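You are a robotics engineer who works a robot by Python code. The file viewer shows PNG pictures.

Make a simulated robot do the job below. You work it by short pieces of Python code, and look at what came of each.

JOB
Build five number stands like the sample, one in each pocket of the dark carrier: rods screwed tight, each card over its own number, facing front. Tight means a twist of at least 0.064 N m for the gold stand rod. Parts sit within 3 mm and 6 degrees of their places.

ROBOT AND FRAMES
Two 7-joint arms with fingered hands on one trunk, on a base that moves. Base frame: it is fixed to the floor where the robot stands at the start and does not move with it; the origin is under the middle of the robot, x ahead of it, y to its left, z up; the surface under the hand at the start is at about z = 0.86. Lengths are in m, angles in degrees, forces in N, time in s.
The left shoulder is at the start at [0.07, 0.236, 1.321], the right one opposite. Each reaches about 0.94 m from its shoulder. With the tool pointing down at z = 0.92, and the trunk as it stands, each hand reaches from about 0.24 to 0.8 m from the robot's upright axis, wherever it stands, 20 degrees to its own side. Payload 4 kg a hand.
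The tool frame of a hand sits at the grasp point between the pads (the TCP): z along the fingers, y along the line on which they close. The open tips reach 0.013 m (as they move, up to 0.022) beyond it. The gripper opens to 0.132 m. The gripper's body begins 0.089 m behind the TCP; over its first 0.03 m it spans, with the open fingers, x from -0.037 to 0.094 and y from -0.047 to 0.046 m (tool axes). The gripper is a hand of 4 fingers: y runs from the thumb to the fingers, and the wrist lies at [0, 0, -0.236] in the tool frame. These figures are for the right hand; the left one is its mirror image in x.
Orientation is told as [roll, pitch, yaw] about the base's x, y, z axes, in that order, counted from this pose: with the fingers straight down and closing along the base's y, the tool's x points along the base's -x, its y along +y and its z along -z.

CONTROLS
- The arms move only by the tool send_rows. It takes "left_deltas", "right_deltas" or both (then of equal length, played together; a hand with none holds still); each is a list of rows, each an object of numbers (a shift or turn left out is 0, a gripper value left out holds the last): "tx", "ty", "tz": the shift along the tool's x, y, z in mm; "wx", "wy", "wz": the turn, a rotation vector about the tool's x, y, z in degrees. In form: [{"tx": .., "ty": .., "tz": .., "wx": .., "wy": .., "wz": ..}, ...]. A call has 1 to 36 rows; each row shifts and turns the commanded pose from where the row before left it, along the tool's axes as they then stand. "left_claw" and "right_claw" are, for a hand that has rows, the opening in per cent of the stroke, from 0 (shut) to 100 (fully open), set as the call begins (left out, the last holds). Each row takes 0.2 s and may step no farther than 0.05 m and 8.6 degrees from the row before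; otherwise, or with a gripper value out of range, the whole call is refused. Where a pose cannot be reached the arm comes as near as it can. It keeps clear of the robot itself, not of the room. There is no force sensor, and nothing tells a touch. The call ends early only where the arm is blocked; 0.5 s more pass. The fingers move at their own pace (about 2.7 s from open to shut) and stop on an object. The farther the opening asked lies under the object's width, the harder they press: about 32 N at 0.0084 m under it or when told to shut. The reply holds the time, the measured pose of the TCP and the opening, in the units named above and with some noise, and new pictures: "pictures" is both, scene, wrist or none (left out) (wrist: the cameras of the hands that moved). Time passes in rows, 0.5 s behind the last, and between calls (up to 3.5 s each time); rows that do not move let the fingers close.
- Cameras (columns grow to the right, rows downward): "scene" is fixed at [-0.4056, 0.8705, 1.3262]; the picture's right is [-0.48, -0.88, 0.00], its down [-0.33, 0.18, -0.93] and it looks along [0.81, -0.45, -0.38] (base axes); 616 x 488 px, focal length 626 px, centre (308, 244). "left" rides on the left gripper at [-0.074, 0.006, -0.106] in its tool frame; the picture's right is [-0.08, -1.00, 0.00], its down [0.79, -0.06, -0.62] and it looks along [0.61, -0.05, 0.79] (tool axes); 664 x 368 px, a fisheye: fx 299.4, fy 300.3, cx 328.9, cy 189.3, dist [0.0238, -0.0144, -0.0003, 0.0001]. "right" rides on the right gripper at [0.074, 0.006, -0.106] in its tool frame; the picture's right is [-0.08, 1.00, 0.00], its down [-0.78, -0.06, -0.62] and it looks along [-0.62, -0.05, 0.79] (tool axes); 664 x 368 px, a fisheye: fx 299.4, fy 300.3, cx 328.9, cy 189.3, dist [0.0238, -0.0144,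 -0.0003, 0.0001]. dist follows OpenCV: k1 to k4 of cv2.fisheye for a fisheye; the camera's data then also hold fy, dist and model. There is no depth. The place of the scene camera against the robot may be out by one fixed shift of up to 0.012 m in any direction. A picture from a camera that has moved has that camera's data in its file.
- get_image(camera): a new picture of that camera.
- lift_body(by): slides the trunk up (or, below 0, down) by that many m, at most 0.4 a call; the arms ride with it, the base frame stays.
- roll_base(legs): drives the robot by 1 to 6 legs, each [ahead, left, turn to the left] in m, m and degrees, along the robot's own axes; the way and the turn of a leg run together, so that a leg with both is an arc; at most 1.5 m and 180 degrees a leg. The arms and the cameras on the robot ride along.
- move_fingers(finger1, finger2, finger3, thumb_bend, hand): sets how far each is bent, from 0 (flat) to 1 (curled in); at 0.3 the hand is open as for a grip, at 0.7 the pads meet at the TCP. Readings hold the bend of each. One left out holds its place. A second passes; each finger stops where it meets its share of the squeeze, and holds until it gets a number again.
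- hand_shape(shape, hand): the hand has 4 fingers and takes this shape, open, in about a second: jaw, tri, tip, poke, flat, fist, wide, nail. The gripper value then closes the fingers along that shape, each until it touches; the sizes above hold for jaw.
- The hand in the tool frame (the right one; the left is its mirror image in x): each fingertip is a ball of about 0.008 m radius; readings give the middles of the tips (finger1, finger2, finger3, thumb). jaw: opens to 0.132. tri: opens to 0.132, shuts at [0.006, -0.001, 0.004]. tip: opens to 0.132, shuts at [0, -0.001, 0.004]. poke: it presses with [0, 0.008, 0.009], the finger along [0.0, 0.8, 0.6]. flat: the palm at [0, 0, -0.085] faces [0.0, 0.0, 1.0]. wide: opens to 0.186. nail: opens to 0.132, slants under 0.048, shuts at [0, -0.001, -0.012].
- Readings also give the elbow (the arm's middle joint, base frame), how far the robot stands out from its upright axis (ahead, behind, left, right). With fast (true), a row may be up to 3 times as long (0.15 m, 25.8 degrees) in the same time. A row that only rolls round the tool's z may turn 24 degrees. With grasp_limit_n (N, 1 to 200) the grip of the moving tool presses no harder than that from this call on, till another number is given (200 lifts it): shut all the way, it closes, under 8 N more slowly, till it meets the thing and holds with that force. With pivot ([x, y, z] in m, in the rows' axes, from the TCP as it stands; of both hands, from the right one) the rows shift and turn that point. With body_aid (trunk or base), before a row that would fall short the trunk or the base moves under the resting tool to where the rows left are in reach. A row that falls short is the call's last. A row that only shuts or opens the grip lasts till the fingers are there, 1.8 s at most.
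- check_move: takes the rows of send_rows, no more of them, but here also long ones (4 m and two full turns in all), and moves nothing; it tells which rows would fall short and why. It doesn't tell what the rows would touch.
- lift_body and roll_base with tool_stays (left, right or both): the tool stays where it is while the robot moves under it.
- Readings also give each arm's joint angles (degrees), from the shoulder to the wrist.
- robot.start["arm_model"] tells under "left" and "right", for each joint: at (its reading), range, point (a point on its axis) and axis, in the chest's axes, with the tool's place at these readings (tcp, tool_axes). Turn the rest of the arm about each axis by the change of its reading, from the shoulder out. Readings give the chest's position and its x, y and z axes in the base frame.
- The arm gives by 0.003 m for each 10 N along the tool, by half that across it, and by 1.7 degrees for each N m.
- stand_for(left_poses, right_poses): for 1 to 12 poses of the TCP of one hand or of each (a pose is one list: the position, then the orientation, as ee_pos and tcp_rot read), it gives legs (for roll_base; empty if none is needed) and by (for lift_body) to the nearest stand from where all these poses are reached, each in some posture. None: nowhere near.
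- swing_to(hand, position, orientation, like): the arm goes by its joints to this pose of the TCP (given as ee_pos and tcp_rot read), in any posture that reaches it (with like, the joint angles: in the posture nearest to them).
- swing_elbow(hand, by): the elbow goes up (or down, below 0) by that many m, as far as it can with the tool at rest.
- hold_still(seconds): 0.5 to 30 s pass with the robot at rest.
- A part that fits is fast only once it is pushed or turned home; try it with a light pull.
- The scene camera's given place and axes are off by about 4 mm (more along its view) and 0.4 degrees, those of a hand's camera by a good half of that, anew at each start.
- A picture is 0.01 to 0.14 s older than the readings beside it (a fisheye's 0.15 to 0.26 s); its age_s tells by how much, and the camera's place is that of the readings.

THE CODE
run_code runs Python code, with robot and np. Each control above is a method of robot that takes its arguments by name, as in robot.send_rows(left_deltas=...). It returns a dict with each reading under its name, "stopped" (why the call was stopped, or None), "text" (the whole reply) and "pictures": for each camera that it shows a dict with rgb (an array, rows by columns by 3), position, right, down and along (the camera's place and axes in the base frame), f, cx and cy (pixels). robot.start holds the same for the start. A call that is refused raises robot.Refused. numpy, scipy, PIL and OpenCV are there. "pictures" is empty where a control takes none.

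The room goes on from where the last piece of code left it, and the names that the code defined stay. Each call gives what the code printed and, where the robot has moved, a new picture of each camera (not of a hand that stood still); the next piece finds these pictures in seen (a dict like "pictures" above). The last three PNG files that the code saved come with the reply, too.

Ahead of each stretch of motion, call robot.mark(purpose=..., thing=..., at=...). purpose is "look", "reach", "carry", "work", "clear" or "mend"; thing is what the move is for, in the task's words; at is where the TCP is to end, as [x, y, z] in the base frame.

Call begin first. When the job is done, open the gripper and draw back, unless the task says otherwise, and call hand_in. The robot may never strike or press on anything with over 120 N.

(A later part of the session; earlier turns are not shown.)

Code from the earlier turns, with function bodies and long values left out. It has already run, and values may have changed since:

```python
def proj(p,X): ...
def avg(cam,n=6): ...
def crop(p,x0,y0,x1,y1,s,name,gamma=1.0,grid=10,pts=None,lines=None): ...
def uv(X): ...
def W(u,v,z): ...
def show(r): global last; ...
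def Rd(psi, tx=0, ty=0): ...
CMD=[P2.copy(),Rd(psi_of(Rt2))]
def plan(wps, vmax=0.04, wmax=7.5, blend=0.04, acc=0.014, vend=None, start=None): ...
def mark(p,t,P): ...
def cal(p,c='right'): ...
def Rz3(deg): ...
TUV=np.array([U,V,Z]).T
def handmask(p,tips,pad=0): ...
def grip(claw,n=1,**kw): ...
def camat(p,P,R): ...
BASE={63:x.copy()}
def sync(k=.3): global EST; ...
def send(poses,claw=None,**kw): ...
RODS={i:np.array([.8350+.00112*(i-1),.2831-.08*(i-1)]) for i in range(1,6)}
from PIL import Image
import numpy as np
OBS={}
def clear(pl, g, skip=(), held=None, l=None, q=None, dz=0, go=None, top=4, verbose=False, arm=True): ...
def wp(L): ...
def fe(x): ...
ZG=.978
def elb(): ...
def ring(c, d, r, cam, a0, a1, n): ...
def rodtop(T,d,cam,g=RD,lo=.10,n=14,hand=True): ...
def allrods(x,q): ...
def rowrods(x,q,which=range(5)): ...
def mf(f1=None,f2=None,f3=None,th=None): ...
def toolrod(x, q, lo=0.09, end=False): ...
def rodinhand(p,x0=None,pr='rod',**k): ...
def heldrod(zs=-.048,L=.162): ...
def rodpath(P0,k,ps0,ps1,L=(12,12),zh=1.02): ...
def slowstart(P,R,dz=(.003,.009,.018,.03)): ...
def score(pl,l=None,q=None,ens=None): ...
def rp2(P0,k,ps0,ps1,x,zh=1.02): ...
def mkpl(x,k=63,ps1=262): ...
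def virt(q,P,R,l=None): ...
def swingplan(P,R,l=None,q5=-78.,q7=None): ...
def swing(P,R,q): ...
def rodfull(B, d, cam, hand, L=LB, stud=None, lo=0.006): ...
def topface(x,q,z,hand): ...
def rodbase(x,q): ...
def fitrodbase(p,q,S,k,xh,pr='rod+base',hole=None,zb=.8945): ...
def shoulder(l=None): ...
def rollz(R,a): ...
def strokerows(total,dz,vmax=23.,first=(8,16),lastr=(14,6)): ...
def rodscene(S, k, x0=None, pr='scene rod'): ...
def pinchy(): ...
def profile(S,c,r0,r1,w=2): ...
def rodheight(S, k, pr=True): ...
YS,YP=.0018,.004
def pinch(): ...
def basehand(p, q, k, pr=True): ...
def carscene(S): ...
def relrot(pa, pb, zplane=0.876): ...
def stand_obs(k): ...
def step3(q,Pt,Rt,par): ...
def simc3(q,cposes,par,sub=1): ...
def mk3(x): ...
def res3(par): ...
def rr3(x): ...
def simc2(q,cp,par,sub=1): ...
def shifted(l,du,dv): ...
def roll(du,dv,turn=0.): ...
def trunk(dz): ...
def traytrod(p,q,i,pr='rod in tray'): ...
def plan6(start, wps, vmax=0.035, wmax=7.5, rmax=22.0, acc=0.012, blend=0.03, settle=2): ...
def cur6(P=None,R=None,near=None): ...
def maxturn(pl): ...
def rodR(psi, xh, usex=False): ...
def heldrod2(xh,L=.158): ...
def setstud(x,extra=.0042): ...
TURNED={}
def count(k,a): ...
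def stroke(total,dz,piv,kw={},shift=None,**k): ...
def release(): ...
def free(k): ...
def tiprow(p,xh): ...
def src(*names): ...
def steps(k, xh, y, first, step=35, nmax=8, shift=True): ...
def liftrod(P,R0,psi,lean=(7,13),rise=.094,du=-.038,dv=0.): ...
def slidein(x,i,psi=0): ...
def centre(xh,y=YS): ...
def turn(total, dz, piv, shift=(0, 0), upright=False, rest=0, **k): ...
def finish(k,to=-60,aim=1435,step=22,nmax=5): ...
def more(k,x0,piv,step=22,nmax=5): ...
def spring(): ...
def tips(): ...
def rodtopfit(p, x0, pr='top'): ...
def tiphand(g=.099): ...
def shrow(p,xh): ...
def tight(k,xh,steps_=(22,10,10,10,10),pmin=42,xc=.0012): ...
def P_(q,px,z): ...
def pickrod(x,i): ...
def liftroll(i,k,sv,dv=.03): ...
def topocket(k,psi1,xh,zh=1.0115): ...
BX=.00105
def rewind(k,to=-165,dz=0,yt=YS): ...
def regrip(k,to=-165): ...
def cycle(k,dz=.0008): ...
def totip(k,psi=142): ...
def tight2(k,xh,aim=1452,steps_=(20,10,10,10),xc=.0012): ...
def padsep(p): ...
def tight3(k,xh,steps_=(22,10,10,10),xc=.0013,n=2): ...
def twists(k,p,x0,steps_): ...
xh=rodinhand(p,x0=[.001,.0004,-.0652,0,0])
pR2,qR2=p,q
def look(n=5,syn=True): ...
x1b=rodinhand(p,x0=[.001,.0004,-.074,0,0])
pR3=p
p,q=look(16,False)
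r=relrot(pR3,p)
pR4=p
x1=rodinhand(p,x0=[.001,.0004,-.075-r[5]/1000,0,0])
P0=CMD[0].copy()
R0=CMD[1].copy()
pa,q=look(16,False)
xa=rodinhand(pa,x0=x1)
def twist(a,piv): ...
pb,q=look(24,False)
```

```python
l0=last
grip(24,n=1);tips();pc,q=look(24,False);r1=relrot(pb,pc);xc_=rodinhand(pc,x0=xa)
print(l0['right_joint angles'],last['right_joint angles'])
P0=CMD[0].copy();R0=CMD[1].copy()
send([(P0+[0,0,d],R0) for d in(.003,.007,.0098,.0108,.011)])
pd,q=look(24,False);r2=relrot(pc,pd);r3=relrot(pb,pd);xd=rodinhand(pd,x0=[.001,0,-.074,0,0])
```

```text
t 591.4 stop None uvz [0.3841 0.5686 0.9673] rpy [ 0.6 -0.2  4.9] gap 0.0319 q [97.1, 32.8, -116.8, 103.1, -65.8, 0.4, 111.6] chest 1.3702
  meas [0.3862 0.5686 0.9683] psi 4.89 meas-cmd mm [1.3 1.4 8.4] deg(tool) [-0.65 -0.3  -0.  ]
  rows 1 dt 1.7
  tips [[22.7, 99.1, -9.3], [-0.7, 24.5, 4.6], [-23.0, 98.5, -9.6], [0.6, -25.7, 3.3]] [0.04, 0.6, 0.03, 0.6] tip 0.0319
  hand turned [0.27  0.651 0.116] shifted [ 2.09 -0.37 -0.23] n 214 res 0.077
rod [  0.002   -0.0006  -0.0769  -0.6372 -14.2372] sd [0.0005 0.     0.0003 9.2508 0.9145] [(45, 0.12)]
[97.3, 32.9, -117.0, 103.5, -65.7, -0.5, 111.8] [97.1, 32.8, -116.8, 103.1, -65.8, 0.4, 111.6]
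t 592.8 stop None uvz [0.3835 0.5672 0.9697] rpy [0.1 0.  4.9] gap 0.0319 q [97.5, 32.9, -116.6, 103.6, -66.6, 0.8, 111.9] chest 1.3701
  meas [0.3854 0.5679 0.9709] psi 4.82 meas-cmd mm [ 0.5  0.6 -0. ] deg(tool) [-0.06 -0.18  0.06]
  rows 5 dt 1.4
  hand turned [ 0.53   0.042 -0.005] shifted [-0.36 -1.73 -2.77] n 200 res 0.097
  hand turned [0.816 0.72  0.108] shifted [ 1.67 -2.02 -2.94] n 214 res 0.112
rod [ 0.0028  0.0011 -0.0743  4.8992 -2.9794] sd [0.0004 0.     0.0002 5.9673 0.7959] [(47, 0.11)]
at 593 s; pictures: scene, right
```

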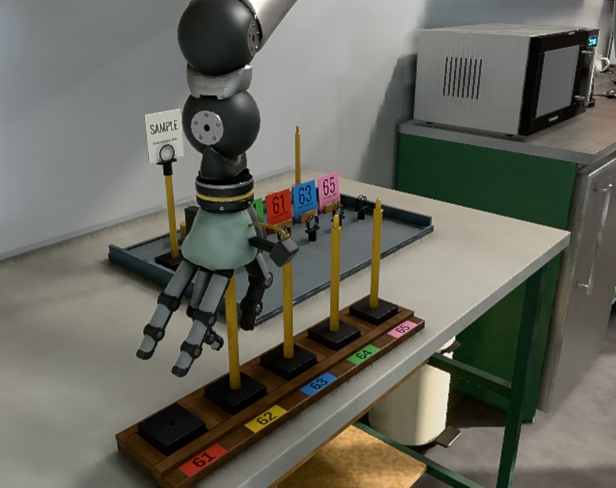

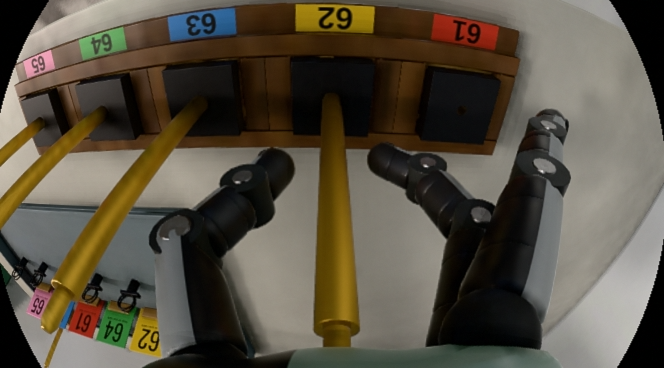

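```python
stand_obs(62);sync();s=cur6(near=0);print(s,shoulder())
pl=plan6(s,[(s[0],s[1],s[2]+.02,3,0,0),(s[0]+.075,s[1],.992,1,0,0),(.654,.26,.981,0,0,0)],vmax=.04,blend=.02)
Q=clear([tuple(CMD)]+pl,.031,held=tiphand(),go=.132,top=5);print(len(pl),score(pl))
l1=shifted(virt(Q[-1],*pl[-1]),.121,-.298);P1=W(.775,-.038,.981);clear([pl[-1],(P1,Rd(0))],.132,arm=False)
pl2=plan(wp([(.8395,-.039,ZG,0,0,0)]),start=(P1,Rd(0)),vmax=.02,acc=.01)
Q2=clear([(P1,Rd(0))]+pl2,.04,l=l1,skip=('rod5','pin5'),top=3);print(score(pl2,l1))
l2=virt(Q2[-1],*pl2[-1],l1)
pl3=liftrod(*pl2[-1],0,rise=.099,dv=.03);Q3=clear(pl3[2:],.024,l=l2,skip=('rod5','pin5','hold5'),held=heldrod(),top=4,go=.032);print(score(pl3,l2))
```

```text
[0.3847 0.5673 0.9707 4.8736 0.0089 0.009 ] [0.1401 0.2035 1.3702]
  model0: err 0 margin 14 (j5) elbow z 1.389..1.412 end [0.462 0.069 1.389] [ 109   74 -129   83  -70    7   56] dq 5
  model1: err 0 margin 13 (j5) elbow z 1.383..1.414 end [0.462 0.068 1.383] [ 105   75 -124   82  -71    6   55] dq 5
  gaps: P62 -3 (palm at [0.385 0.567 0.971]); R62 9 (f2 at [0.387 0.567 0.983]); R63 18 (thumb at [0.385 0.567 0.977]); P63 22 (thumb at [0.389 0.567 0.99 ]); clip1 47 (f2 at [0.654 0.26  0.981]); shelf 60 (arm at [0.521 0.47  0.989])
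17 (array([0.0604, 0.0611, 0.0661]), array([14.2358, 12.7021, 12.1706]), array([0., 0., 0.]), array([1.3891, 1.3831, 1.381 ]))
  gaps: card64 18 (f3 at [0.719 0.1   0.981]); card61 18 (f2 at [0.745 0.035 0.981]); card63 18 (f1 at [ 0.769 -0.023  0.981]); card65 18 (thumb at [0.748 0.027 0.981]); shelf 231 (wrist at [0.654 0.26  0.981])
  model0: err 0 margin 14 (j5) elbow z 1.383..1.389 end [ 0.601 -0.173  1.383] [ 101   65 -127   62  -68   16   46] dq 6
  model1: err 0 margin 14 (j5) elbow z 1.383..1.389 end [ 0.601 -0.173  1.383] [ 101   65 -126   62  -68   16   46] dq 6
  gaps: card65 18 (f1 at [ 0.775 -0.038  0.981]); card63 22 (f1 at [ 0.775 -0.038  0.981]); shelf 47 (arm at [ 0.775 -0.038  0.981])
(array([0.0472, 0.0469, 0.046 ]), array([14.2898, 14.375 , 14.4554]), array([0., 0., 0.]), array([1.3836, 1.3831, 1.3867]))
  model0: err 0 margin 10 (j5) elbow z 1.390..1.404 end [ 0.558 -0.277  1.39 ] [ 122   83 -124   88  -74    6   53] dq 9
  model1: err 0 margin 10 (j5) elbow z 1.389..1.406 end [ 0.558 -0.277  1.389] [ 120   83 -122   88  -74    6   53] dq 9
  gaps: trayfloor 14 (HELD at [ 0.84  -0.039  0.999]); table 20 (HELD at [ 0.84  -0.039  0.999]); shelf 30 (arm at [ 0.827 -0.029  1.041]); bracket 40 (arm at [ 0.805 -0.012  1.073])
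(array([0.0319, 0.0297, 0.025 ]), array([ 9.6336, 10.1466, 10.8247]), array([0., 0., 0.]), array([1.3901, 1.389 , 1.3919]))
at 593 s; pictures: none, as the robot has not moved
```

```python
mark('reach','stand rod',W(*RODS[5],ZG))
send(pl,fast=True);print(elb());assert elb()[2]<1.402
show(robot.hand_shape(shape='jaw',hand='right'))
s_=shoulder();roll(.262-s_[0],-.095-s_[1]);sync(1)
p,q=look(6);x=traytrod(p,q,5)
```

```text
t 596.9 stop None uvz [0.6538 0.2619 0.9784] rpy [ 0.4  0.  -0.1] gap 0.0319 q [106.5, 75.1, -125.4, 83.5, -70.8, 6.6, 55.8] chest 1.3654
  meas [0.6535 0.2622 0.98  ] psi -0.25 meas-cmd mm [-0.5  2.2 -1. ] deg(tool) [-0.47 -0.    0.25]
  rows 17 dt 4.1
[0.461  0.0644 1.3831]
t 597.8 stop None uvz [0.6538 0.2617 0.9783] rpy [ 0.4  0.1 -0.1] gap 0.1319 q [106.5, 75.1, -125.4, 83.4, -70.8, 6.6, 55.8] chest 1.3654
t 600.5 stop None uvz [ 0.775  -0.039   0.9791] rpy [ 0.5  0.1 -0.4] gap 0.132 q [106.5, 75.1, -125.4, 83.4, -70.8, 6.6, 55.8] chest 1.366
  shoulder [ 0.264 -0.098  1.366] hd 47.4 elbow [ 0.5806 -0.2321  1.3765] cmd [ 0.7737 -0.0398  0.981 ] dt 2.7
rod in tray [ 0.8394 -0.0384  1.0278] sd [0.0002 0.     0.0002] [(58, 0.18)]
at 601 s; pictures: scene, right, left
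```

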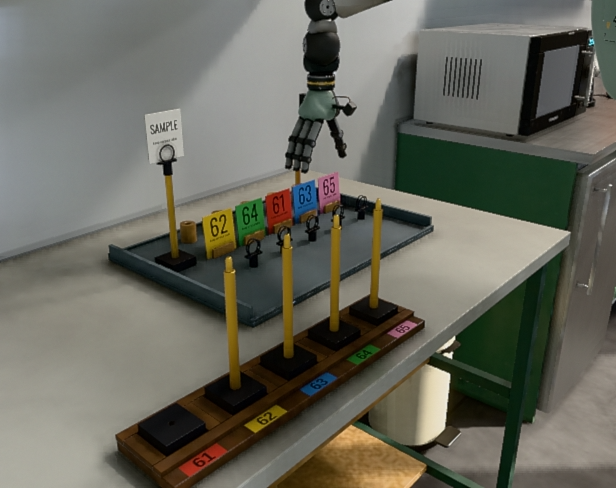

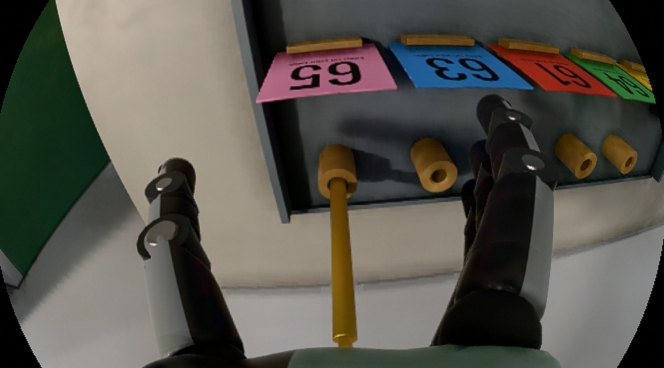

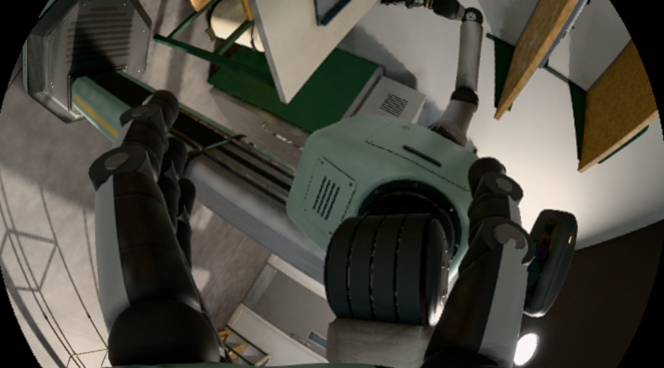

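```python
def pickrod(x,i):
    s=cur6(near=0);off=uv(CMD[0])[:2]-uv(EST[0])[:2];t=np.array([x[0],x[1]-.0010])+off
    pl=plan6(s,[(*t,ZG,0,0,0)],vmax=.009,acc=.005,blend=.008)
    send(pl,22,grasp_limit_n=18);tips();p,q=look(6);xh=rodinhand(p)
    d=np.array([xh[0]-.0007,xh[1]-.0008,0]);assert np.linalg.norm(d)<.005 and last['right_finger_gap']<.034
    if np.linalg.norm(d)>.001: send([(CMD[0]+CMD[1]@d,CMD[1].copy())])
    mf(None,.80,None,.68);p,q=look(6);return rodinhand(p)
xh=pickrod(x,5)
```

```text
t 603.2 stop None uvz [ 0.8402 -0.039   0.9786] rpy [ 0.1 -0.1  0.1] gap 0.0293 q [101.3, 65.3, -126.1, 63.0, -68.5, 15.6, 46.4] chest 1.3663
  meas [ 0.8396 -0.0392  0.9786] psi 0.01 meas-cmd mm [0.3 0.2 0.6] deg(tool) [-0.03 -0.13 -0.01]
  rows 11 dt 2.7
  tips [[22.8, 20.6, 5.6], [-0.2, 21.3, 4.2], [-23.6, 20.4, 5.4], [-0.3, -24.2, 3.0]] [0.62, 0.62, 0.62, 0.61] jaw 0.0293
rod [  0.0009   0.0006  -0.0493 -16.5669  -4.437 ] sd [0.0003 0.     0.0003 7.7028 0.8204] [(58, 0.16)]
t 604.4 stop None uvz [ 0.8401 -0.0392  0.9785] rpy [ 0.  -0.1  0.1] gap 0.0272 q [101.3, 65.2, -126.1, 63.0, -68.5, 15.6, 46.4] chest 1.3662
  tips [[23.5, 21.7, 5.6], [0.2, 10.1, 1.6], [-23.6, 22.2, 5.4], [-0.5, -13.2, 4.3]] [0.61, 0.7, 0.61, 0.69] fingers dt 1.2
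rod [  0.0012  -0.0012  -0.0494 -19.5434  24.0671] sd [0.0004 0.0001 0.0003 7.6578 1.2793] [(43, 0.13)]
at 604 s; pictures: scene, right
```

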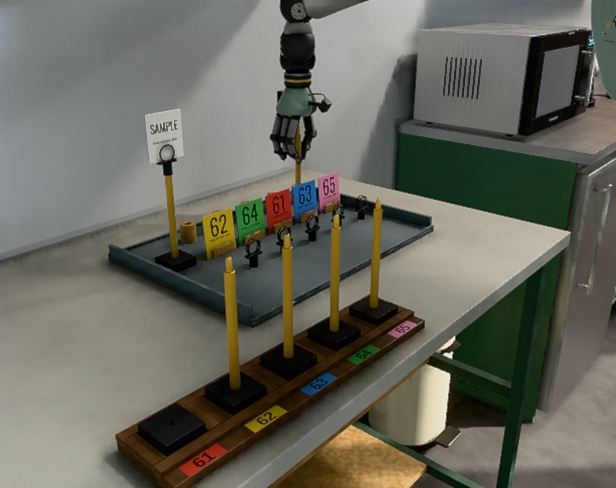

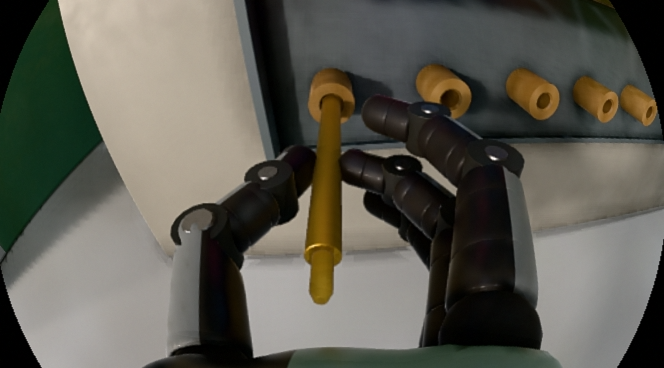

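```python
def liftroll(i,k,sv,dv=.03):
    pl=liftrod(CMD[0].copy(),CMD[1].copy(),0,rise=.099,dv=dv)
    Q=clear(pl[2:],.024,skip=(f'rod{i}',f'pin{i}',f'hold{i}'),held=heldrod(),top=4,go=.032);sc=score(pl);print(sc)
    assert sc[0].min()>.024 and sc[1].min()>2
    mark('carry','stand rod',W(*BASE[k][:2],.998))
    send(pl);print(elb())
    for n in(f'rod{i}',f'pin{i}'): OBS.pop(n)
    p,q=look(5);xh=rodinhand(p);assert abs(xh[4])<80 and xh[2]<-.045
    s_=shoulder();du,dv=.144-s_[0],sv-s_[1]
    clear([tuple(CMD),(CMD[0]+TUV@[du,dv,0],CMD[1])],.024,held=heldrod2(xh),go=.032,arm=False)
    return du,dv,xh
du,dv,xh=liftroll(5,61,.22)
```

```text
model0: err 0 margin 9 (j5) elbow z 1.387..1.401 end [ 0.56  -0.279  1.387] [ 122   83 -124   89  -74    6   53] dq 9
  model1: err 0 margin 10 (j5) elbow z 1.385..1.403 end [ 0.56  -0.279  1.385] [ 121   83 -122   89  -74    6   53] dq 9
  gaps: trayfloor 14 (HELD at [ 0.84  -0.039  0.999]); table 20 (HELD at [ 0.84  -0.039  0.999]); shelf 33 (arm at [ 0.828 -0.03   1.042]); bracket 40 (arm at [ 0.805 -0.012  1.073])
(array([0.0351, 0.0327, 0.028 ]), array([ 9.0969,  9.6656, 10.3532]), array([0., 0., 0.]), array([1.3866, 1.3854, 1.3884]))
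t 606.8 stop None uvz [ 0.8021 -0.0097  1.0801] rpy [13.4 -6.8 -0.7] gap 0.0268 q [116.5, 83.9, -116.4, 88.8, -75.2, 5.4, 52.6] chest 1.3659
  meas [ 0.8012 -0.0103  1.0788] psi 0.67 meas-cmd mm [-0.4 -1.1  1.5] deg(tool) [-0.31  0.09  0.18]
  rows 9 dt 2.4
[ 0.556  -0.2791  1.3865]
rod [ 0.0013  0.0002 -0.0488 13.3716 40.8303] sd [0.0004 0.0001 0.0003 8.0545 1.1559] [(46, 0.14)]
  gaps: card64 22 (HELD at [0.733 0.174 1.078]); card62 25 (HELD at [0.719 0.211 1.078]); card61 25 (HELD at [0.749 0.13  1.078]); s_card 39 (f3 at [0.691 0.285 1.078]); shelf 142 (wrist at [ 0.802 -0.01   1.078])
at 607 s; pictures: scene, right
```

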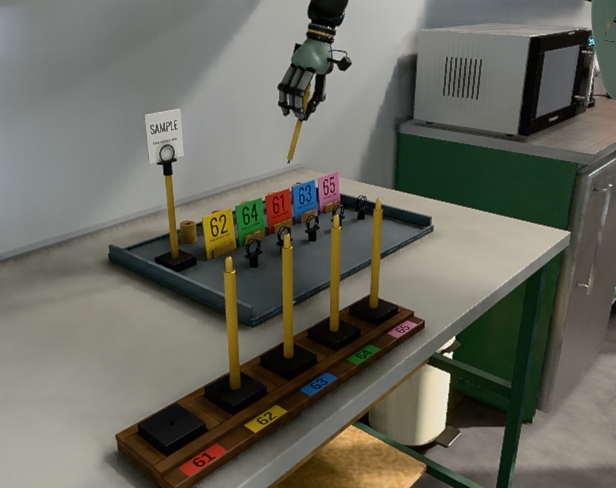

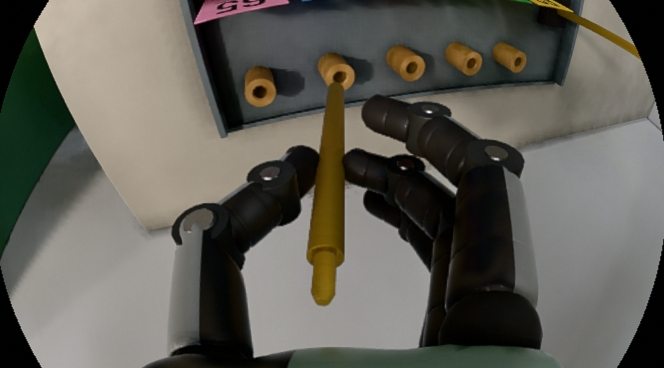

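```python
roll(du,dv);sync(1)
p,q=look(5);xh=rodinhand(p,x0=xh);pK2,qK2=p,q
pl=topocket(61,280,xh);Q=clear([tuple(CMD)]+pl,.024,held=heldrod2(xh),go=.032,top=5);print(len(pl),score(pl))
```

```text
t 609.6 stop None uvz [0.6799 0.3085 1.0792] rpy [13.1 -7.  -1. ] gap 0.0268 q [116.5, 83.7, -116.4, 88.7, -75.4, 5.3, 52.6] chest 1.3661
  shoulder [0.141 0.224 1.366] hd 46.7 elbow [0.4355 0.041  1.3858] cmd [0.6806 0.2972 1.0779] dt 2.8
rod [ 0.0009  0.0002 -0.0488  5.2278 41.3226] sd [0.0004 0.0001 0.0003 8.2712 1.3151] [(45, 0.2)]
  model0: err 0 margin 9 (j5) elbow z 1.383..1.455 end [0.431 0.399 1.449] [ 107   20 -125   92  -60   18 -162] dq 5
  model1: err 0 margin 9 (j5) elbow z 1.383..1.456 end [0.43  0.4   1.451] [ 108   20 -126   92  -59   18 -161] dq 5
  gaps: base61 7 (HELD at [0.386 0.658 1.011]); carrier 19 (HELD at [0.386 0.658 1.011]); table 38 (HELD at [0.386 0.658 1.011]); s_card 46 (f3 at [0.68  0.309 1.079]); s_bar 51 (f3 at [0.68  0.309 1.079]); shelf 52 (arm at [0.565 0.547 1.045])
21 (array([0.0519, 0.0563, 0.0532]), array([8.7987, 8.7075, 8.7801]), array([0., 0., 0.]), array([1.4494, 1.4515, 1.4665]))
at 610 s; pictures: scene, right, left
```

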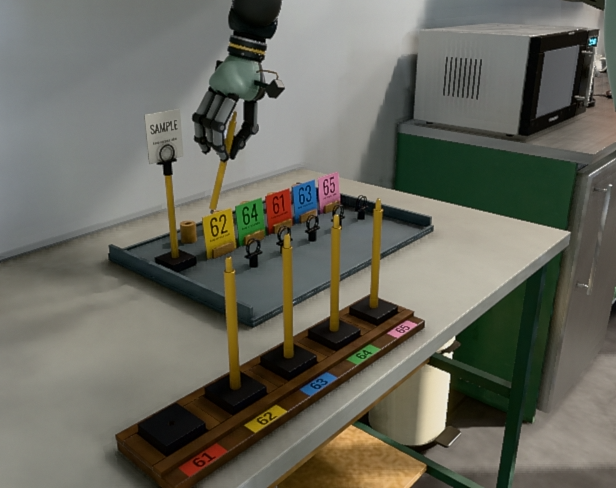

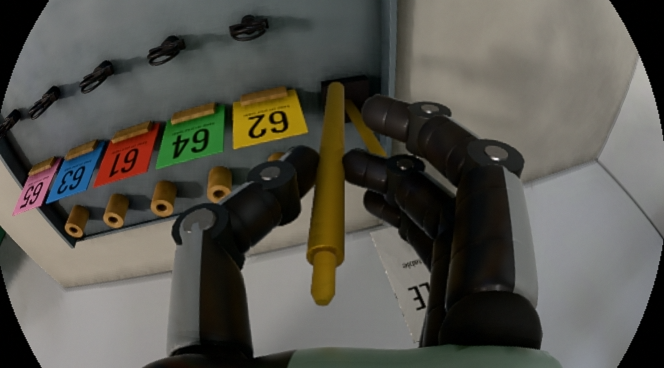

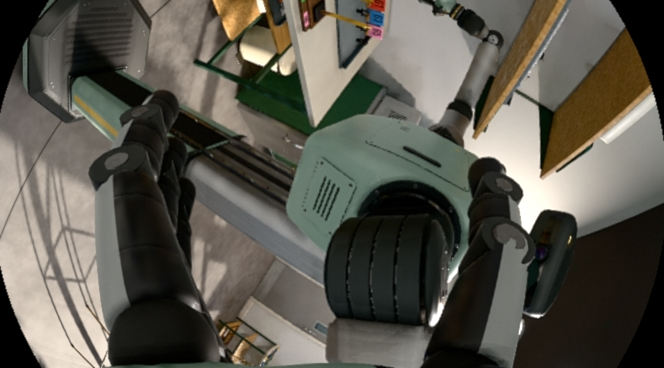

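```python
send(pl,fast=True);print(elb())
p,q=look(6);S=avg('scene',12);xh=rodinhand(p,x0=xh)
x=fitrodbase(p,q,S,61,xh)
```

```text
t 614.6 stop None uvz [0.3856 0.656  1.0111] rpy [ -2.5   0.  -79.9] gap 0.0268 q [110.2, 19.0, -129.5, 93.3, -55.4, 19.5, -159.9] chest 1.3645
  meas [0.3852 0.6566 1.0115] psi -79.98 meas-cmd mm [-0.4 -1.1  0. ] deg(tool) [ 0.2   0.05 -0.02]
  rows 21 dt 5.0
[0.4267 0.4014 1.4629]
rod [ 0.0011  0.0003 -0.0485 11.1317 50.7365] sd [ 0.0005  0.0001  0.0004 10.8848  1.5442] [(44, 0.33)]
rod+base [ 0.3859  0.6564  0.9098 -5.7498 -0.051   0.15    0.3852  0.6575 -1.0878  0.8925 -0.0015  0.      0.0072] sd [0.0001 0.0002 0.0003 0.6002 2.3438 0.     0.0001 0.0001 0.2869 0.0005 0.0002 0.0003 0.0004] [(91, 0.25), (63, 0.1)]
  stud end - hole (mm) [ 0.7 -1.1 10.1] tilt mrad [-6. -0.] hole px [336.8  81.5]
at 615 s; pictures: scene, right, fit.png
```

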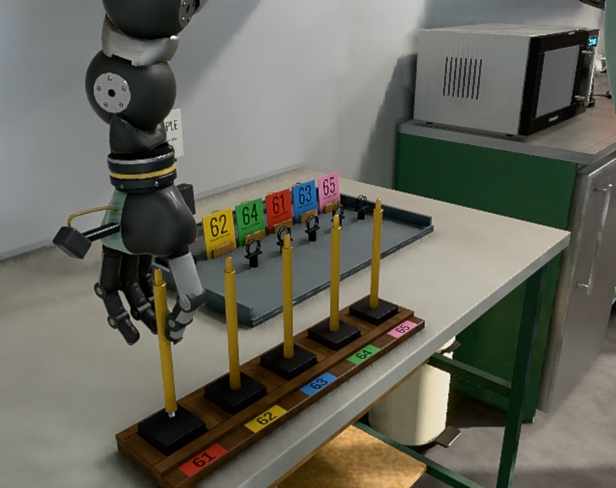

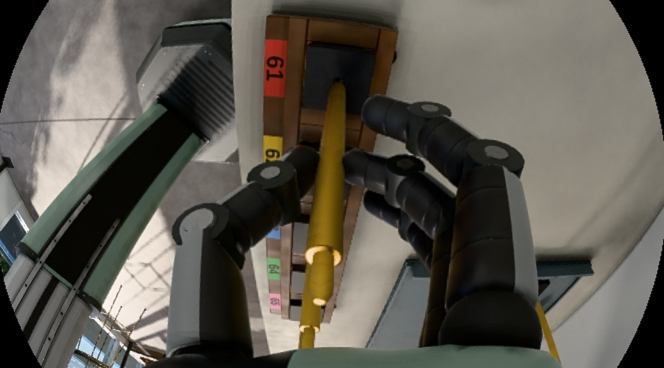

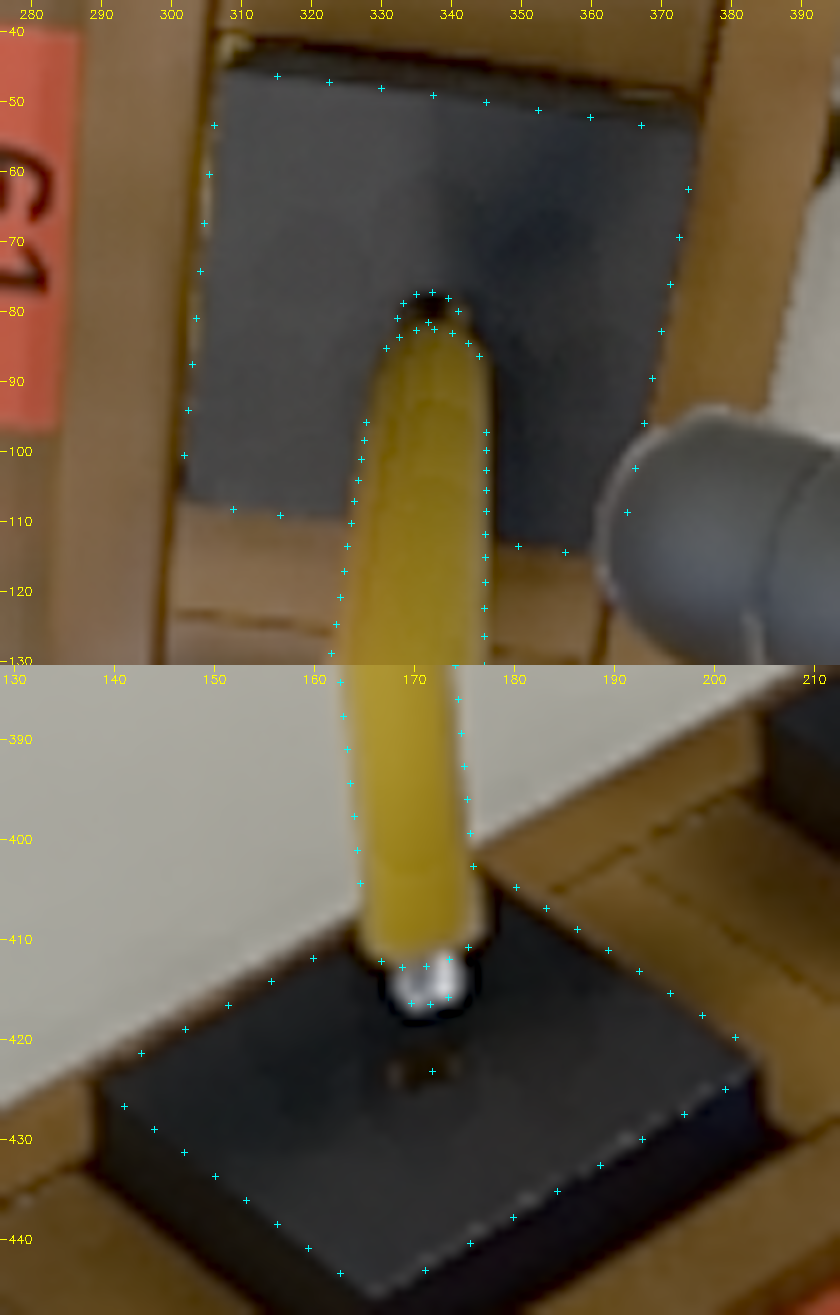

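```python
setstud(x,extra=.0037)
p,q=look(6);S=avg('scene',12);xh=rodinhand(p,x0=xh)
rodscene(S,61)
c=proj(cal(S,'scene'),W(*BASE[61][:2],.8945));a=crop(S,c[0]-42,c[1]-40,c[0]+42,c[1]+25,10,'a.png',gamma=.6)
```

```text
t 616.3 stop None uvz [0.3843 0.6578 1.0007] rpy [ -2.5   0.1 -79.9] gap 0.0265 q [108.8, 18.4, -129.8, 92.5, -54.7, 18.6, -159.9] chest 1.3645
  meas [0.385  0.6575 0.9986] psi -79.99 meas-cmd mm [ 0.1 -0.8  0.1] deg(tool) [ 0.13 -0.01  0.01]
  rows 7 dt 1.7
rod [ 0.0012  0.0004 -0.0482 22.8679 45.3049] sd [0.0004 0.0001 0.0004 9.3416 1.4066] [(40, 0.23)]
scene rod base [ 0.3842  0.66   -0.9861] gap mm 4.66 lean mrad -4 off mm 0.5
at 616 s; pictures: scene, right, a.png
```

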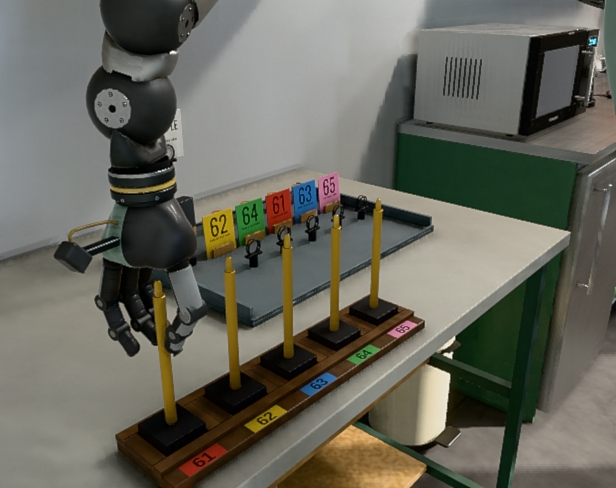

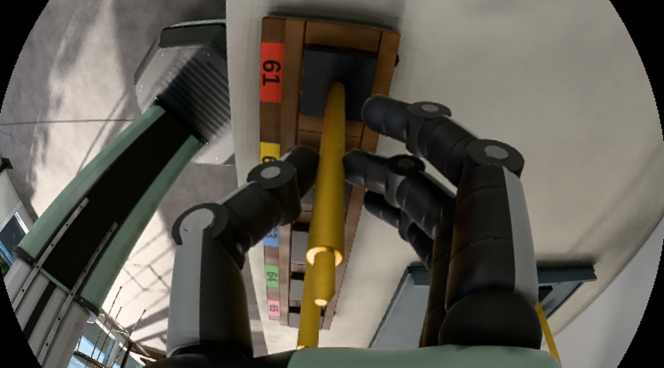

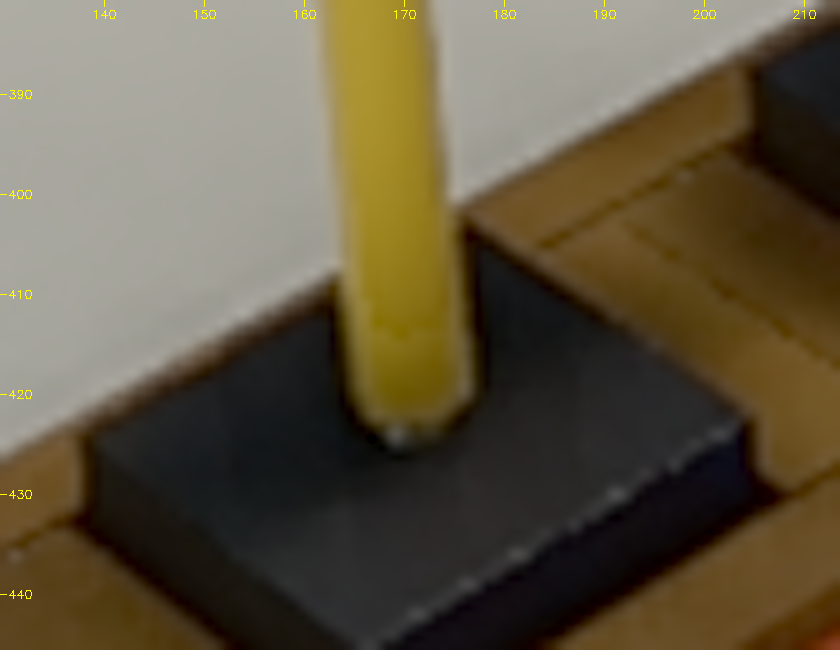

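```python
mark('work','stand rod',CMD[0])
tot=165-last['right_joint angles'][6]+7
turn(tot,.0015,(xh[0]-BX,xh[1]),vmax=23.5,first=(8,),lastr=(14,5));count(61,tot)
p,q=look(4);xh=rodinhand(p,x0=xh)
free(61)
```

```text
t 619.8 stop None uvz [0.3843 0.657  0.9973] rpy [ -2.7   0.  -51.9] gap 0.0263 q [97.2, 22.9, -110.7, 88.1, -72.9, 9.6, 164.0] chest 1.3631
  meas [0.384  0.6579 0.9979] psi -51.98 meas-cmd mm [-0.9 -0.2  0.6] deg(tool) [0.05 0.02 0.11]
  rows 16 dt 3.5
  elbow [0.4475 0.3928 1.3942] tips [[0.7, 12.2, 1.5], [-0.5, -11.9, 3.6]]
  turned so far 332
rod [ 0.0016  0.0009 -0.0495  5.065  42.9562] sd [0.0003 0.0001 0.0002 7.3884 1.0924] [(44, 0.07)]
t 621.1 stop None uvz [0.3845 0.6569 0.9962] rpy [ -2.5  -0.1 -51.9] gap 0.033 q [97.2, 22.8, -110.8, 88.0, -72.9, 9.6, 163.9] chest 1.3631
  tips [[23.5, 21.7, 5.6], [-0.2, 21.6, 3.7], [-23.6, 22.2, 5.4], [0.2, -20.3, 3.1]] [0.61, 0.62, 0.61, 0.64] fingers dt 1.3
rod [ 0.0025  0.0013 -0.0503 12.438  43.5767] sd [0.0003 0.0001 0.0003 7.8724 1.1721] [(55, 0.16)]
  base [ 0.3842  0.6596 -0.8595] tip row 280.88 -> gap 3.35 | foot row 421.75 -> gap 6.2 col off 0.1
at 621 s; pictures: scene, right
```

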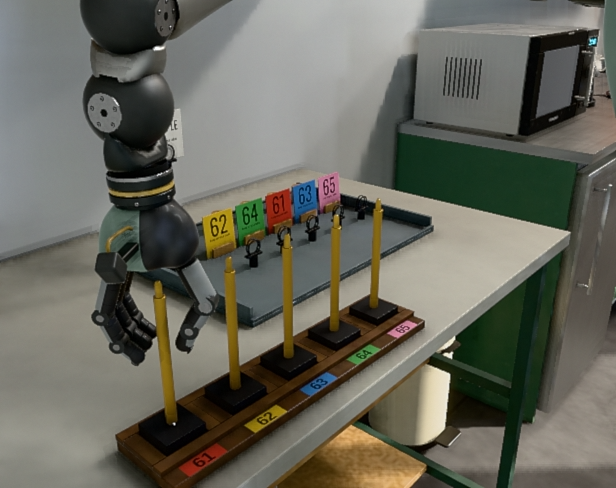

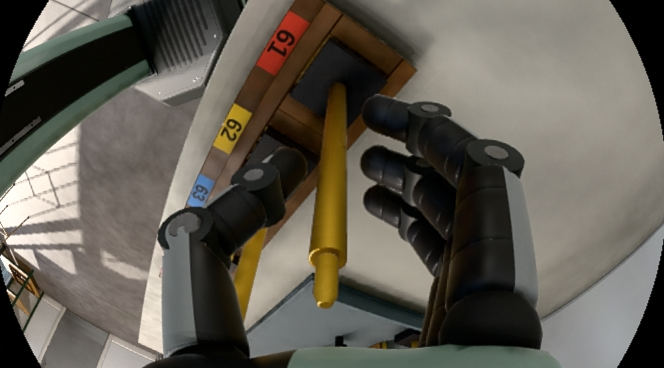

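```python
_rih=rodinhand
def rodinhand(p,x0=None,pr='rod',**k):
    # try the automatic start and a plain upright one, keep the fit that is nearer to upright
    if x0 is not None: return _rih(p,x0,pr,**k)
    c=[]
    try: c.append(_rih(p,None,None,**k))
    except Exception: pass
    if not c or abs(c[0][4])>60: c=[_rih(p,[BX,YS,k.get('zs',-.0505),0,0],None)]
    if pr: print(pr,np.round(c[0],4))
    return c[0]
cycle(61);cycle(61)
```

```text
t 624.7 stop None uvz [0.3834 0.6577 0.9975] rpy [  0.   -0.2 -80.9] gap 0.0329 q [110.8, 15.9, -133.0, 94.1, -52.1, 17.3, -155.7] chest 1.3641
  meas [0.3837 0.6585 0.9977] psi -80.82 meas-cmd mm [ 1.  -0.7  0.3] deg(tool) [-0.1  -0.29 -0.17]
  rows 16 dt 3.6
  elbow [0.415  0.4165 1.4666] tips [[-1.1, 23.6, 4.9], [0.2, -20.3, 3.1]]
rod [ 0.0007  0.0007 -0.0495 28.2897 -4.0542]
t 626.0 stop None uvz [0.3831 0.6574 0.9976] rpy [  0.1  -0.2 -81. ] gap 0.024 q [110.8, 16.0, -132.9, 94.1, -52.1, 17.3, -155.6] chest 1.3641
  tips [[23.5, 21.7, 5.6], [0.4, 15.2, 3.1], [-23.6, 22.2, 5.4], [-0.3, -9.2, 2.5]] [0.61, 0.66, 0.61, 0.7] fingers dt 1.3
t 629.6 stop None uvz [0.3813 0.6546 0.9973] rpy [  0.3  -0.1 -43.4] gap 0.0228 q [97.5, 23.9, -110.7, 92.0, -72.0, 5.8, 158.3] chest 1.3621
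  rows 16 dt 3.6 elbow [0.4481 0.3916 1.3975] cmd [0.3808 0.6561 0.9966] -43.6 tips [[0.6, 16.3, 3.8], [-0.7, -8.0, 1.8]]
  turned so far 654
  pinch width 24.3
t 630.7 stop None uvz [0.3811 0.6548 0.9975] rpy [  0.1  -0.2 -43.3] gap 0.0331 q [97.4, 23.7, -110.7, 91.7, -72.1, 6.0, 158.1] chest 1.3622
  tips [[23.5, 21.7, 5.6], [0.0, 22.6, 5.1], [-23.6, 22.2, 5.4], [-0.1, -20.3, 2.6]] [0.61, 0.61, 0.61, 0.63] fingers dt 1.1
rod [ 0.0009  0.0042 -0.0495 -0.0479 -3.5869]
  base [ 0.3836  0.6602 -2.3927] tip row 282.29 -> gap 2.27 | foot row 423.89 -> gap 4.09 col off 0.3
t 634.3 stop None uvz [0.3829 0.6568 0.9966] rpy [ -0.2   0.  -78.2] gap 0.0329 q [109.7, 17.0, -131.3, 94.2, -53.4, 16.3, -159.1] chest 1.3652
  meas [0.3826 0.6574 0.9961] psi -78.36 meas-cmd mm [ 0.5 -1.  -0.7] deg(tool) [ 0.12  0.06 -0.04]
  rows 16 dt 3.6
  elbow [0.4196 0.4122 1.4578] tips [[0.0, 22.6, 5.1], [0.2, -19.7, 4.0]]
rod [ 0.0017  0.0013 -0.0496 12.4147 -0.4157]
t 635.5 stop None uvz [0.3826 0.6568 0.9969] rpy [ -0.1  -0.2 -78.3] gap 0.0249 q [109.7, 16.9, -131.3, 94.1, -53.5, 16.4, -158.9] chest 1.3652
  tips [[23.5, 21.7, 5.6], [-0.3, 14.8, 3.4], [-23.6, 22.2, 5.4], [-0.4, -10.4, 3.5]] [0.61, 0.67, 0.61, 0.7] fingers dt 1.2
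t 639.1 stop None uvz [0.3804 0.6566 0.9947] rpy [ -0.2  -0.2 -44.3] gap 0.0239 q [95.1, 23.9, -108.2, 90.5, -73.9, 4.6, 157.9] chest 1.3667
  rows 16 dt 3.6 elbow [0.4491 0.3907 1.3893] cmd [0.3814 0.6559 0.9959] -44.3 tips [[0.2, 15.8, 3.3], [0.4, -9.6, 2.6]]
  turned so far 980
  pinch width 25.4
t 640.3 stop None uvz [0.3803 0.6563 0.9942] rpy [ -0.2  -0.2 -44.1] gap 0.0328 q [95.1, 23.9, -108.3, 90.5, -73.9, 4.6, 157.7] chest 1.3668
  tips [[23.5, 21.7, 5.6], [-0.5, 22.7, 5.4], [-23.6, 22.2, 5.4], [0.5, -19.6, 2.6]] [0.61, 0.61, 0.61, 0.64] fingers dt 1.2
rod [ 0.0009  0.0042 -0.0492 -6.5347  1.4131]
  base [ 0.3836  0.6603 -2.3839] tip row 282.9 -> gap 1.62 | foot row 424.71 -> gap 3.03 col off 0.3
at 640 s; pictures: scene, right
```

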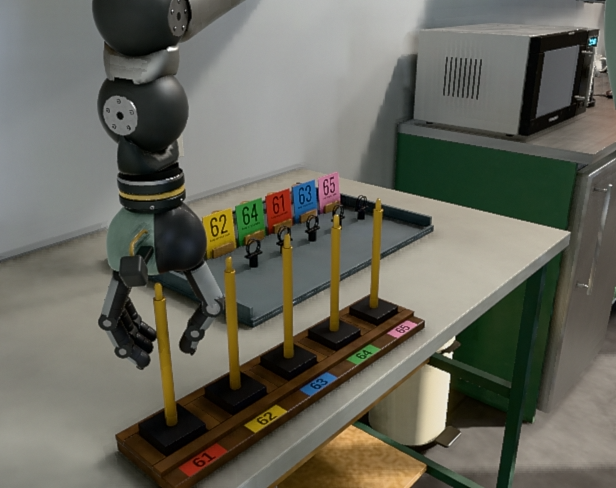

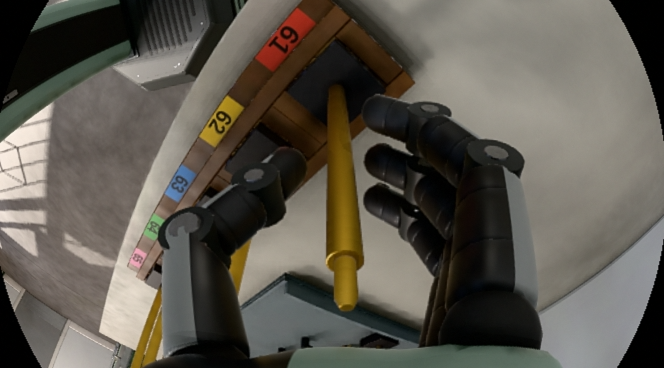

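```python
cycle(61)
S=avg('scene',24)
for k in(61,62,63,64,65): rodheight(S,k)
```

```text
t 644.0 stop None uvz [0.3826 0.6576 0.9956] rpy [ -0.1   0.4 -79.6] gap 0.0328 q [110.7, 16.5, -133.0, 94.6, -51.5, 16.8, -156.9] chest 1.3634
  meas [0.3822 0.6584 0.9963] psi -79.72 meas-cmd mm [-0.3 -0.2  0.8] deg(tool) [0.05 0.26 0.19]
  rows 16 dt 3.7
  elbow [0.4178 0.4126 1.4649] tips [[-0.5, 22.7, 5.4], [0.5, -19.6, 2.6]]
rod [ 0.0017  0.0009 -0.0497 19.5159 -4.0796]
t 645.3 stop None uvz [0.3826 0.6575 0.9956] rpy [  0.    0.2 -79.7] gap 0.0239 q [110.6, 16.3, -133.0, 94.5, -51.7, 16.9, -156.8] chest 1.3634
  tips [[23.5, 21.7, 5.6], [-0.5, 15.6, 4.5], [-23.6, 22.2, 5.4], [-0.3, -8.4, 2.4]] [0.61, 0.66, 0.61, 0.7] fingers dt 1.3
t 648.8 stop None uvz [0.3814 0.6555 0.9939] rpy [  0.2   0.2 -43.5] gap 0.0234 q [95.8, 24.1, -109.4, 91.2, -72.6, 4.8, 157.5] chest 1.3667
  rows 16 dt 3.5 elbow [0.4489 0.3879 1.3913] cmd [0.3808 0.6557 0.9948] -43.4 tips [[-0.1, 17.2, 2.9], [-0.7, -8.4, 1.7]]
  turned so far 1304
  pinch width 25.6
t 649.9 stop None uvz [0.3814 0.6557 0.9935] rpy [  0.1   0.1 -43.5] gap 0.033 q [95.8, 24.0, -109.4, 91.1, -72.7, 4.8, 157.4] chest 1.3666
  tips [[23.5, 21.7, 5.6], [-0.2, 22.6, 5.2], [-23.6, 22.2, 5.4], [-0.4, -18.9, 2.6]] [0.61, 0.61, 0.61, 0.63] fingers dt 1.1
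rod [  0.0007   0.0042  -0.0508 -32.2483  -3.7163]
  base [ 0.3836  0.6602 -2.4244] tip row 283.68 -> gap 0.76 | foot row 424.99 -> gap 2.64 col off 0.3
  base [ 0.3836  0.6602 -2.4023] tip row 283.68 -> gap 0.76 | foot row 424.99 -> gap 2.64 col off 0.3
  base [ 0.3819  0.5699 -1.1044] tip row 256.59 -> gap 0.35 | foot row 388.22 -> gap 2.1 col off -0.2
  base [ 0.3804  0.48   -0.8664] tip row 233.8 -> gap 0.38 | foot row 357.21 -> gap 1.63 col off -0.4
  base [ 0.3789  0.3903 -2.467 ] tip row 214.69 -> gap 0.27 | foot row 330.27 -> gap 1.88 col off -0.7
  base [ 0.3776  0.2997 -1.1776] tip row 198.73 -> gap -0.72 | foot row 307.05 -> gap 1.49 col off -1.4
at 650 s; pictures: scene
```

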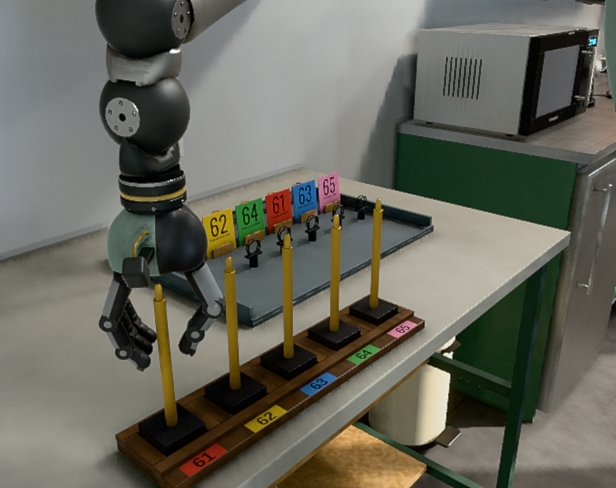

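```python
def totip(k,psi=142):
    p,q=look(4);xh=rodinhand(p,pr=None);tot=-(psi-cur6(near=0)[3])
    turn(tot,0,(0,.0004),shift=(float(xh[0]-BX),float(xh[1]-.0004)),upright=True,vmax=23.5,first=(8,),lastr=(14,5))
    show(robot.hand_shape(shape='tip',hand='right'));p,q=look(16);return rodinhand(p,x0=[BX,.0004,-.0505,0,0])
xh=totip(61)
d=np.array([xh[0]-BX,xh[1]-.0003,0]);mark('work','stand rod',CMD[0]);assert np.linalg.norm(d)<.004
if np.linalg.norm(d)>.0005: send([(CMD[0]+CMD[1]@d,CMD[1].copy())])
grip(0,n=2,grasp_limit_n=200);tips();p,q=look(16);x0=rodinhand(p,x0=[BX,.0005,xh[2],0,0]);print(padsep(p))
```

```text
t 652.4 stop None uvz [0.384  0.6589 0.992 ] rpy [ -0.1   0.1 142. ] gap 0.033 q [106.2, 19.1, -126.0, 92.8, -58.7, 13.7, -22.2] chest 1.3649
  meas [0.3856 0.6594 0.9937] psi 141.86 meas-cmd mm [ 1.4  0.7 -0.8] deg(tool) [0.09 0.09 0.15]
  rows 10 dt 2.5
  elbow [0.4288 0.4051 1.4419] tips [[-0.2, 22.6, 5.2], [-0.4, -18.9, 2.6]]
t 653.3 stop None uvz [0.3836 0.6593 0.9923] rpy [  0.    0.1 142. ] gap 0.1304 q [106.2, 19.0, -126.0, 92.7, -58.7, 13.8, -22.1] chest 1.3649
rod [ 0.0004 -0.0001 -0.0509  0.3444 -0.8344] sd [0.0003 0.     0.0002 6.8862 0.8679] [(57, 0.14)]
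t 653.9 stop None uvz [0.3852 0.6599 0.9936] rpy [ -0.1   0.1 142. ] gap 0.1312 q [106.2, 18.9, -126.0, 92.5, -58.7, 13.9, -22.3] chest 1.3649
  meas [0.3839 0.6621 0.9936] psi 141.83 meas-cmd mm [-0.2  2.5 -0.5] deg(tool) [0.03 0.07 0.14]
  rows 1 dt 0.6
t 659.6 stop None uvz [0.3852 0.66   0.9933] rpy [  0.    0.1 142. ] gap 0.009 q [106.2, 18.9, -126.0, 92.5, -58.7, 13.9, -22.3] chest 1.3649
  meas [0.3838 0.6622 0.9933] psi 141.85 meas-cmd mm [-0.2  2.5 -0.8] deg(tool) [0.01 0.07 0.12]
  rows 2 dt 5.7
  tips [[23.2, 102.2, -12.3], [0.1, 13.0, 5.6], [-23.4, 102.0, -12.4], [0.2, -12.7, 2.7]] [0.02, 0.67, 0.01, 0.68] tip 0.009
rod [ 0.001   0.0014 -0.0505 13.6741 -0.5704] sd [0.0004 0.     0.0002 7.7246 0.829 ] [(44, 0.15)]
22
at 660 s; pictures: scene, right
```

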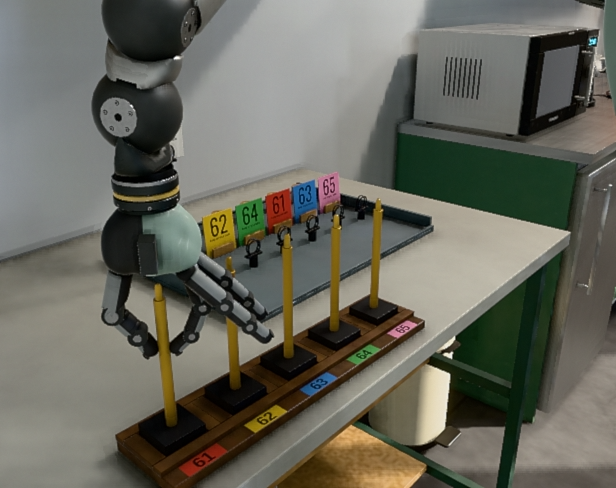

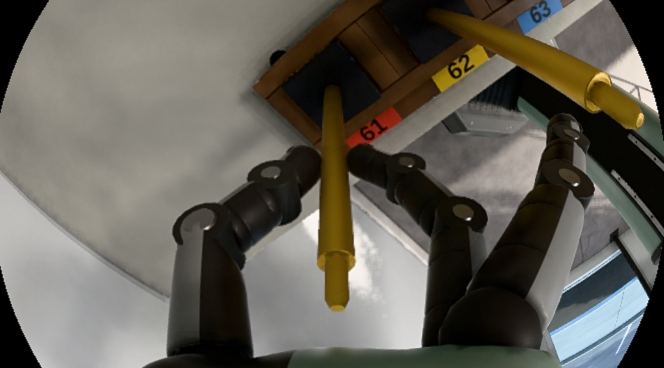

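```python
a=1432-TURNED[61]
turn(a,a/360*.001,(x0[0]-BX,x0[1]-.0005),vmax=20,first=(8,),lastr=(10,4,.6));count(61,a);tips()
p,q=look(16);x1=rodinhand(p,x0=x0);print(padsep(p),tiprow(p,x1))
```

```text
t 662.7 stop None uvz [0.3838 0.6565 0.9938] rpy [ 0.1  0.1 14.2] gap 0.0092 q [98.2, 23.1, -113.5, 90.9, -69.3, 7.3, 100.4] chest 1.3675
  meas [0.3839 0.6583 0.9931] psi 14.07 meas-cmd mm [ 0.1 -0.3 -0.4] deg(tool) [-0.12  0.18  0.1 ]
  rows 10 dt 3.1
  elbow [0.443  0.3949 1.4004] tips [[0.3, 11.7, 4.0], [-0.1, -11.0, 2.2]]
  turned so far 1432
  tips [[23.1, 79.5, 2.9], [0.3, 11.7, 4.0], [-23.1, 77.7, 2.6], [-0.1, -11.0, 2.2]] [0.25, 0.68, 0.26, 0.68] tip 0.0092
rod [  0.0011   0.0011  -0.0517  11.0804 -10.5121] sd [0.0004 0.     0.0002 7.6696 0.7494] [(44, 0.12)]
18 312.2378239576236
at 663 s; pictures: scene, right
```

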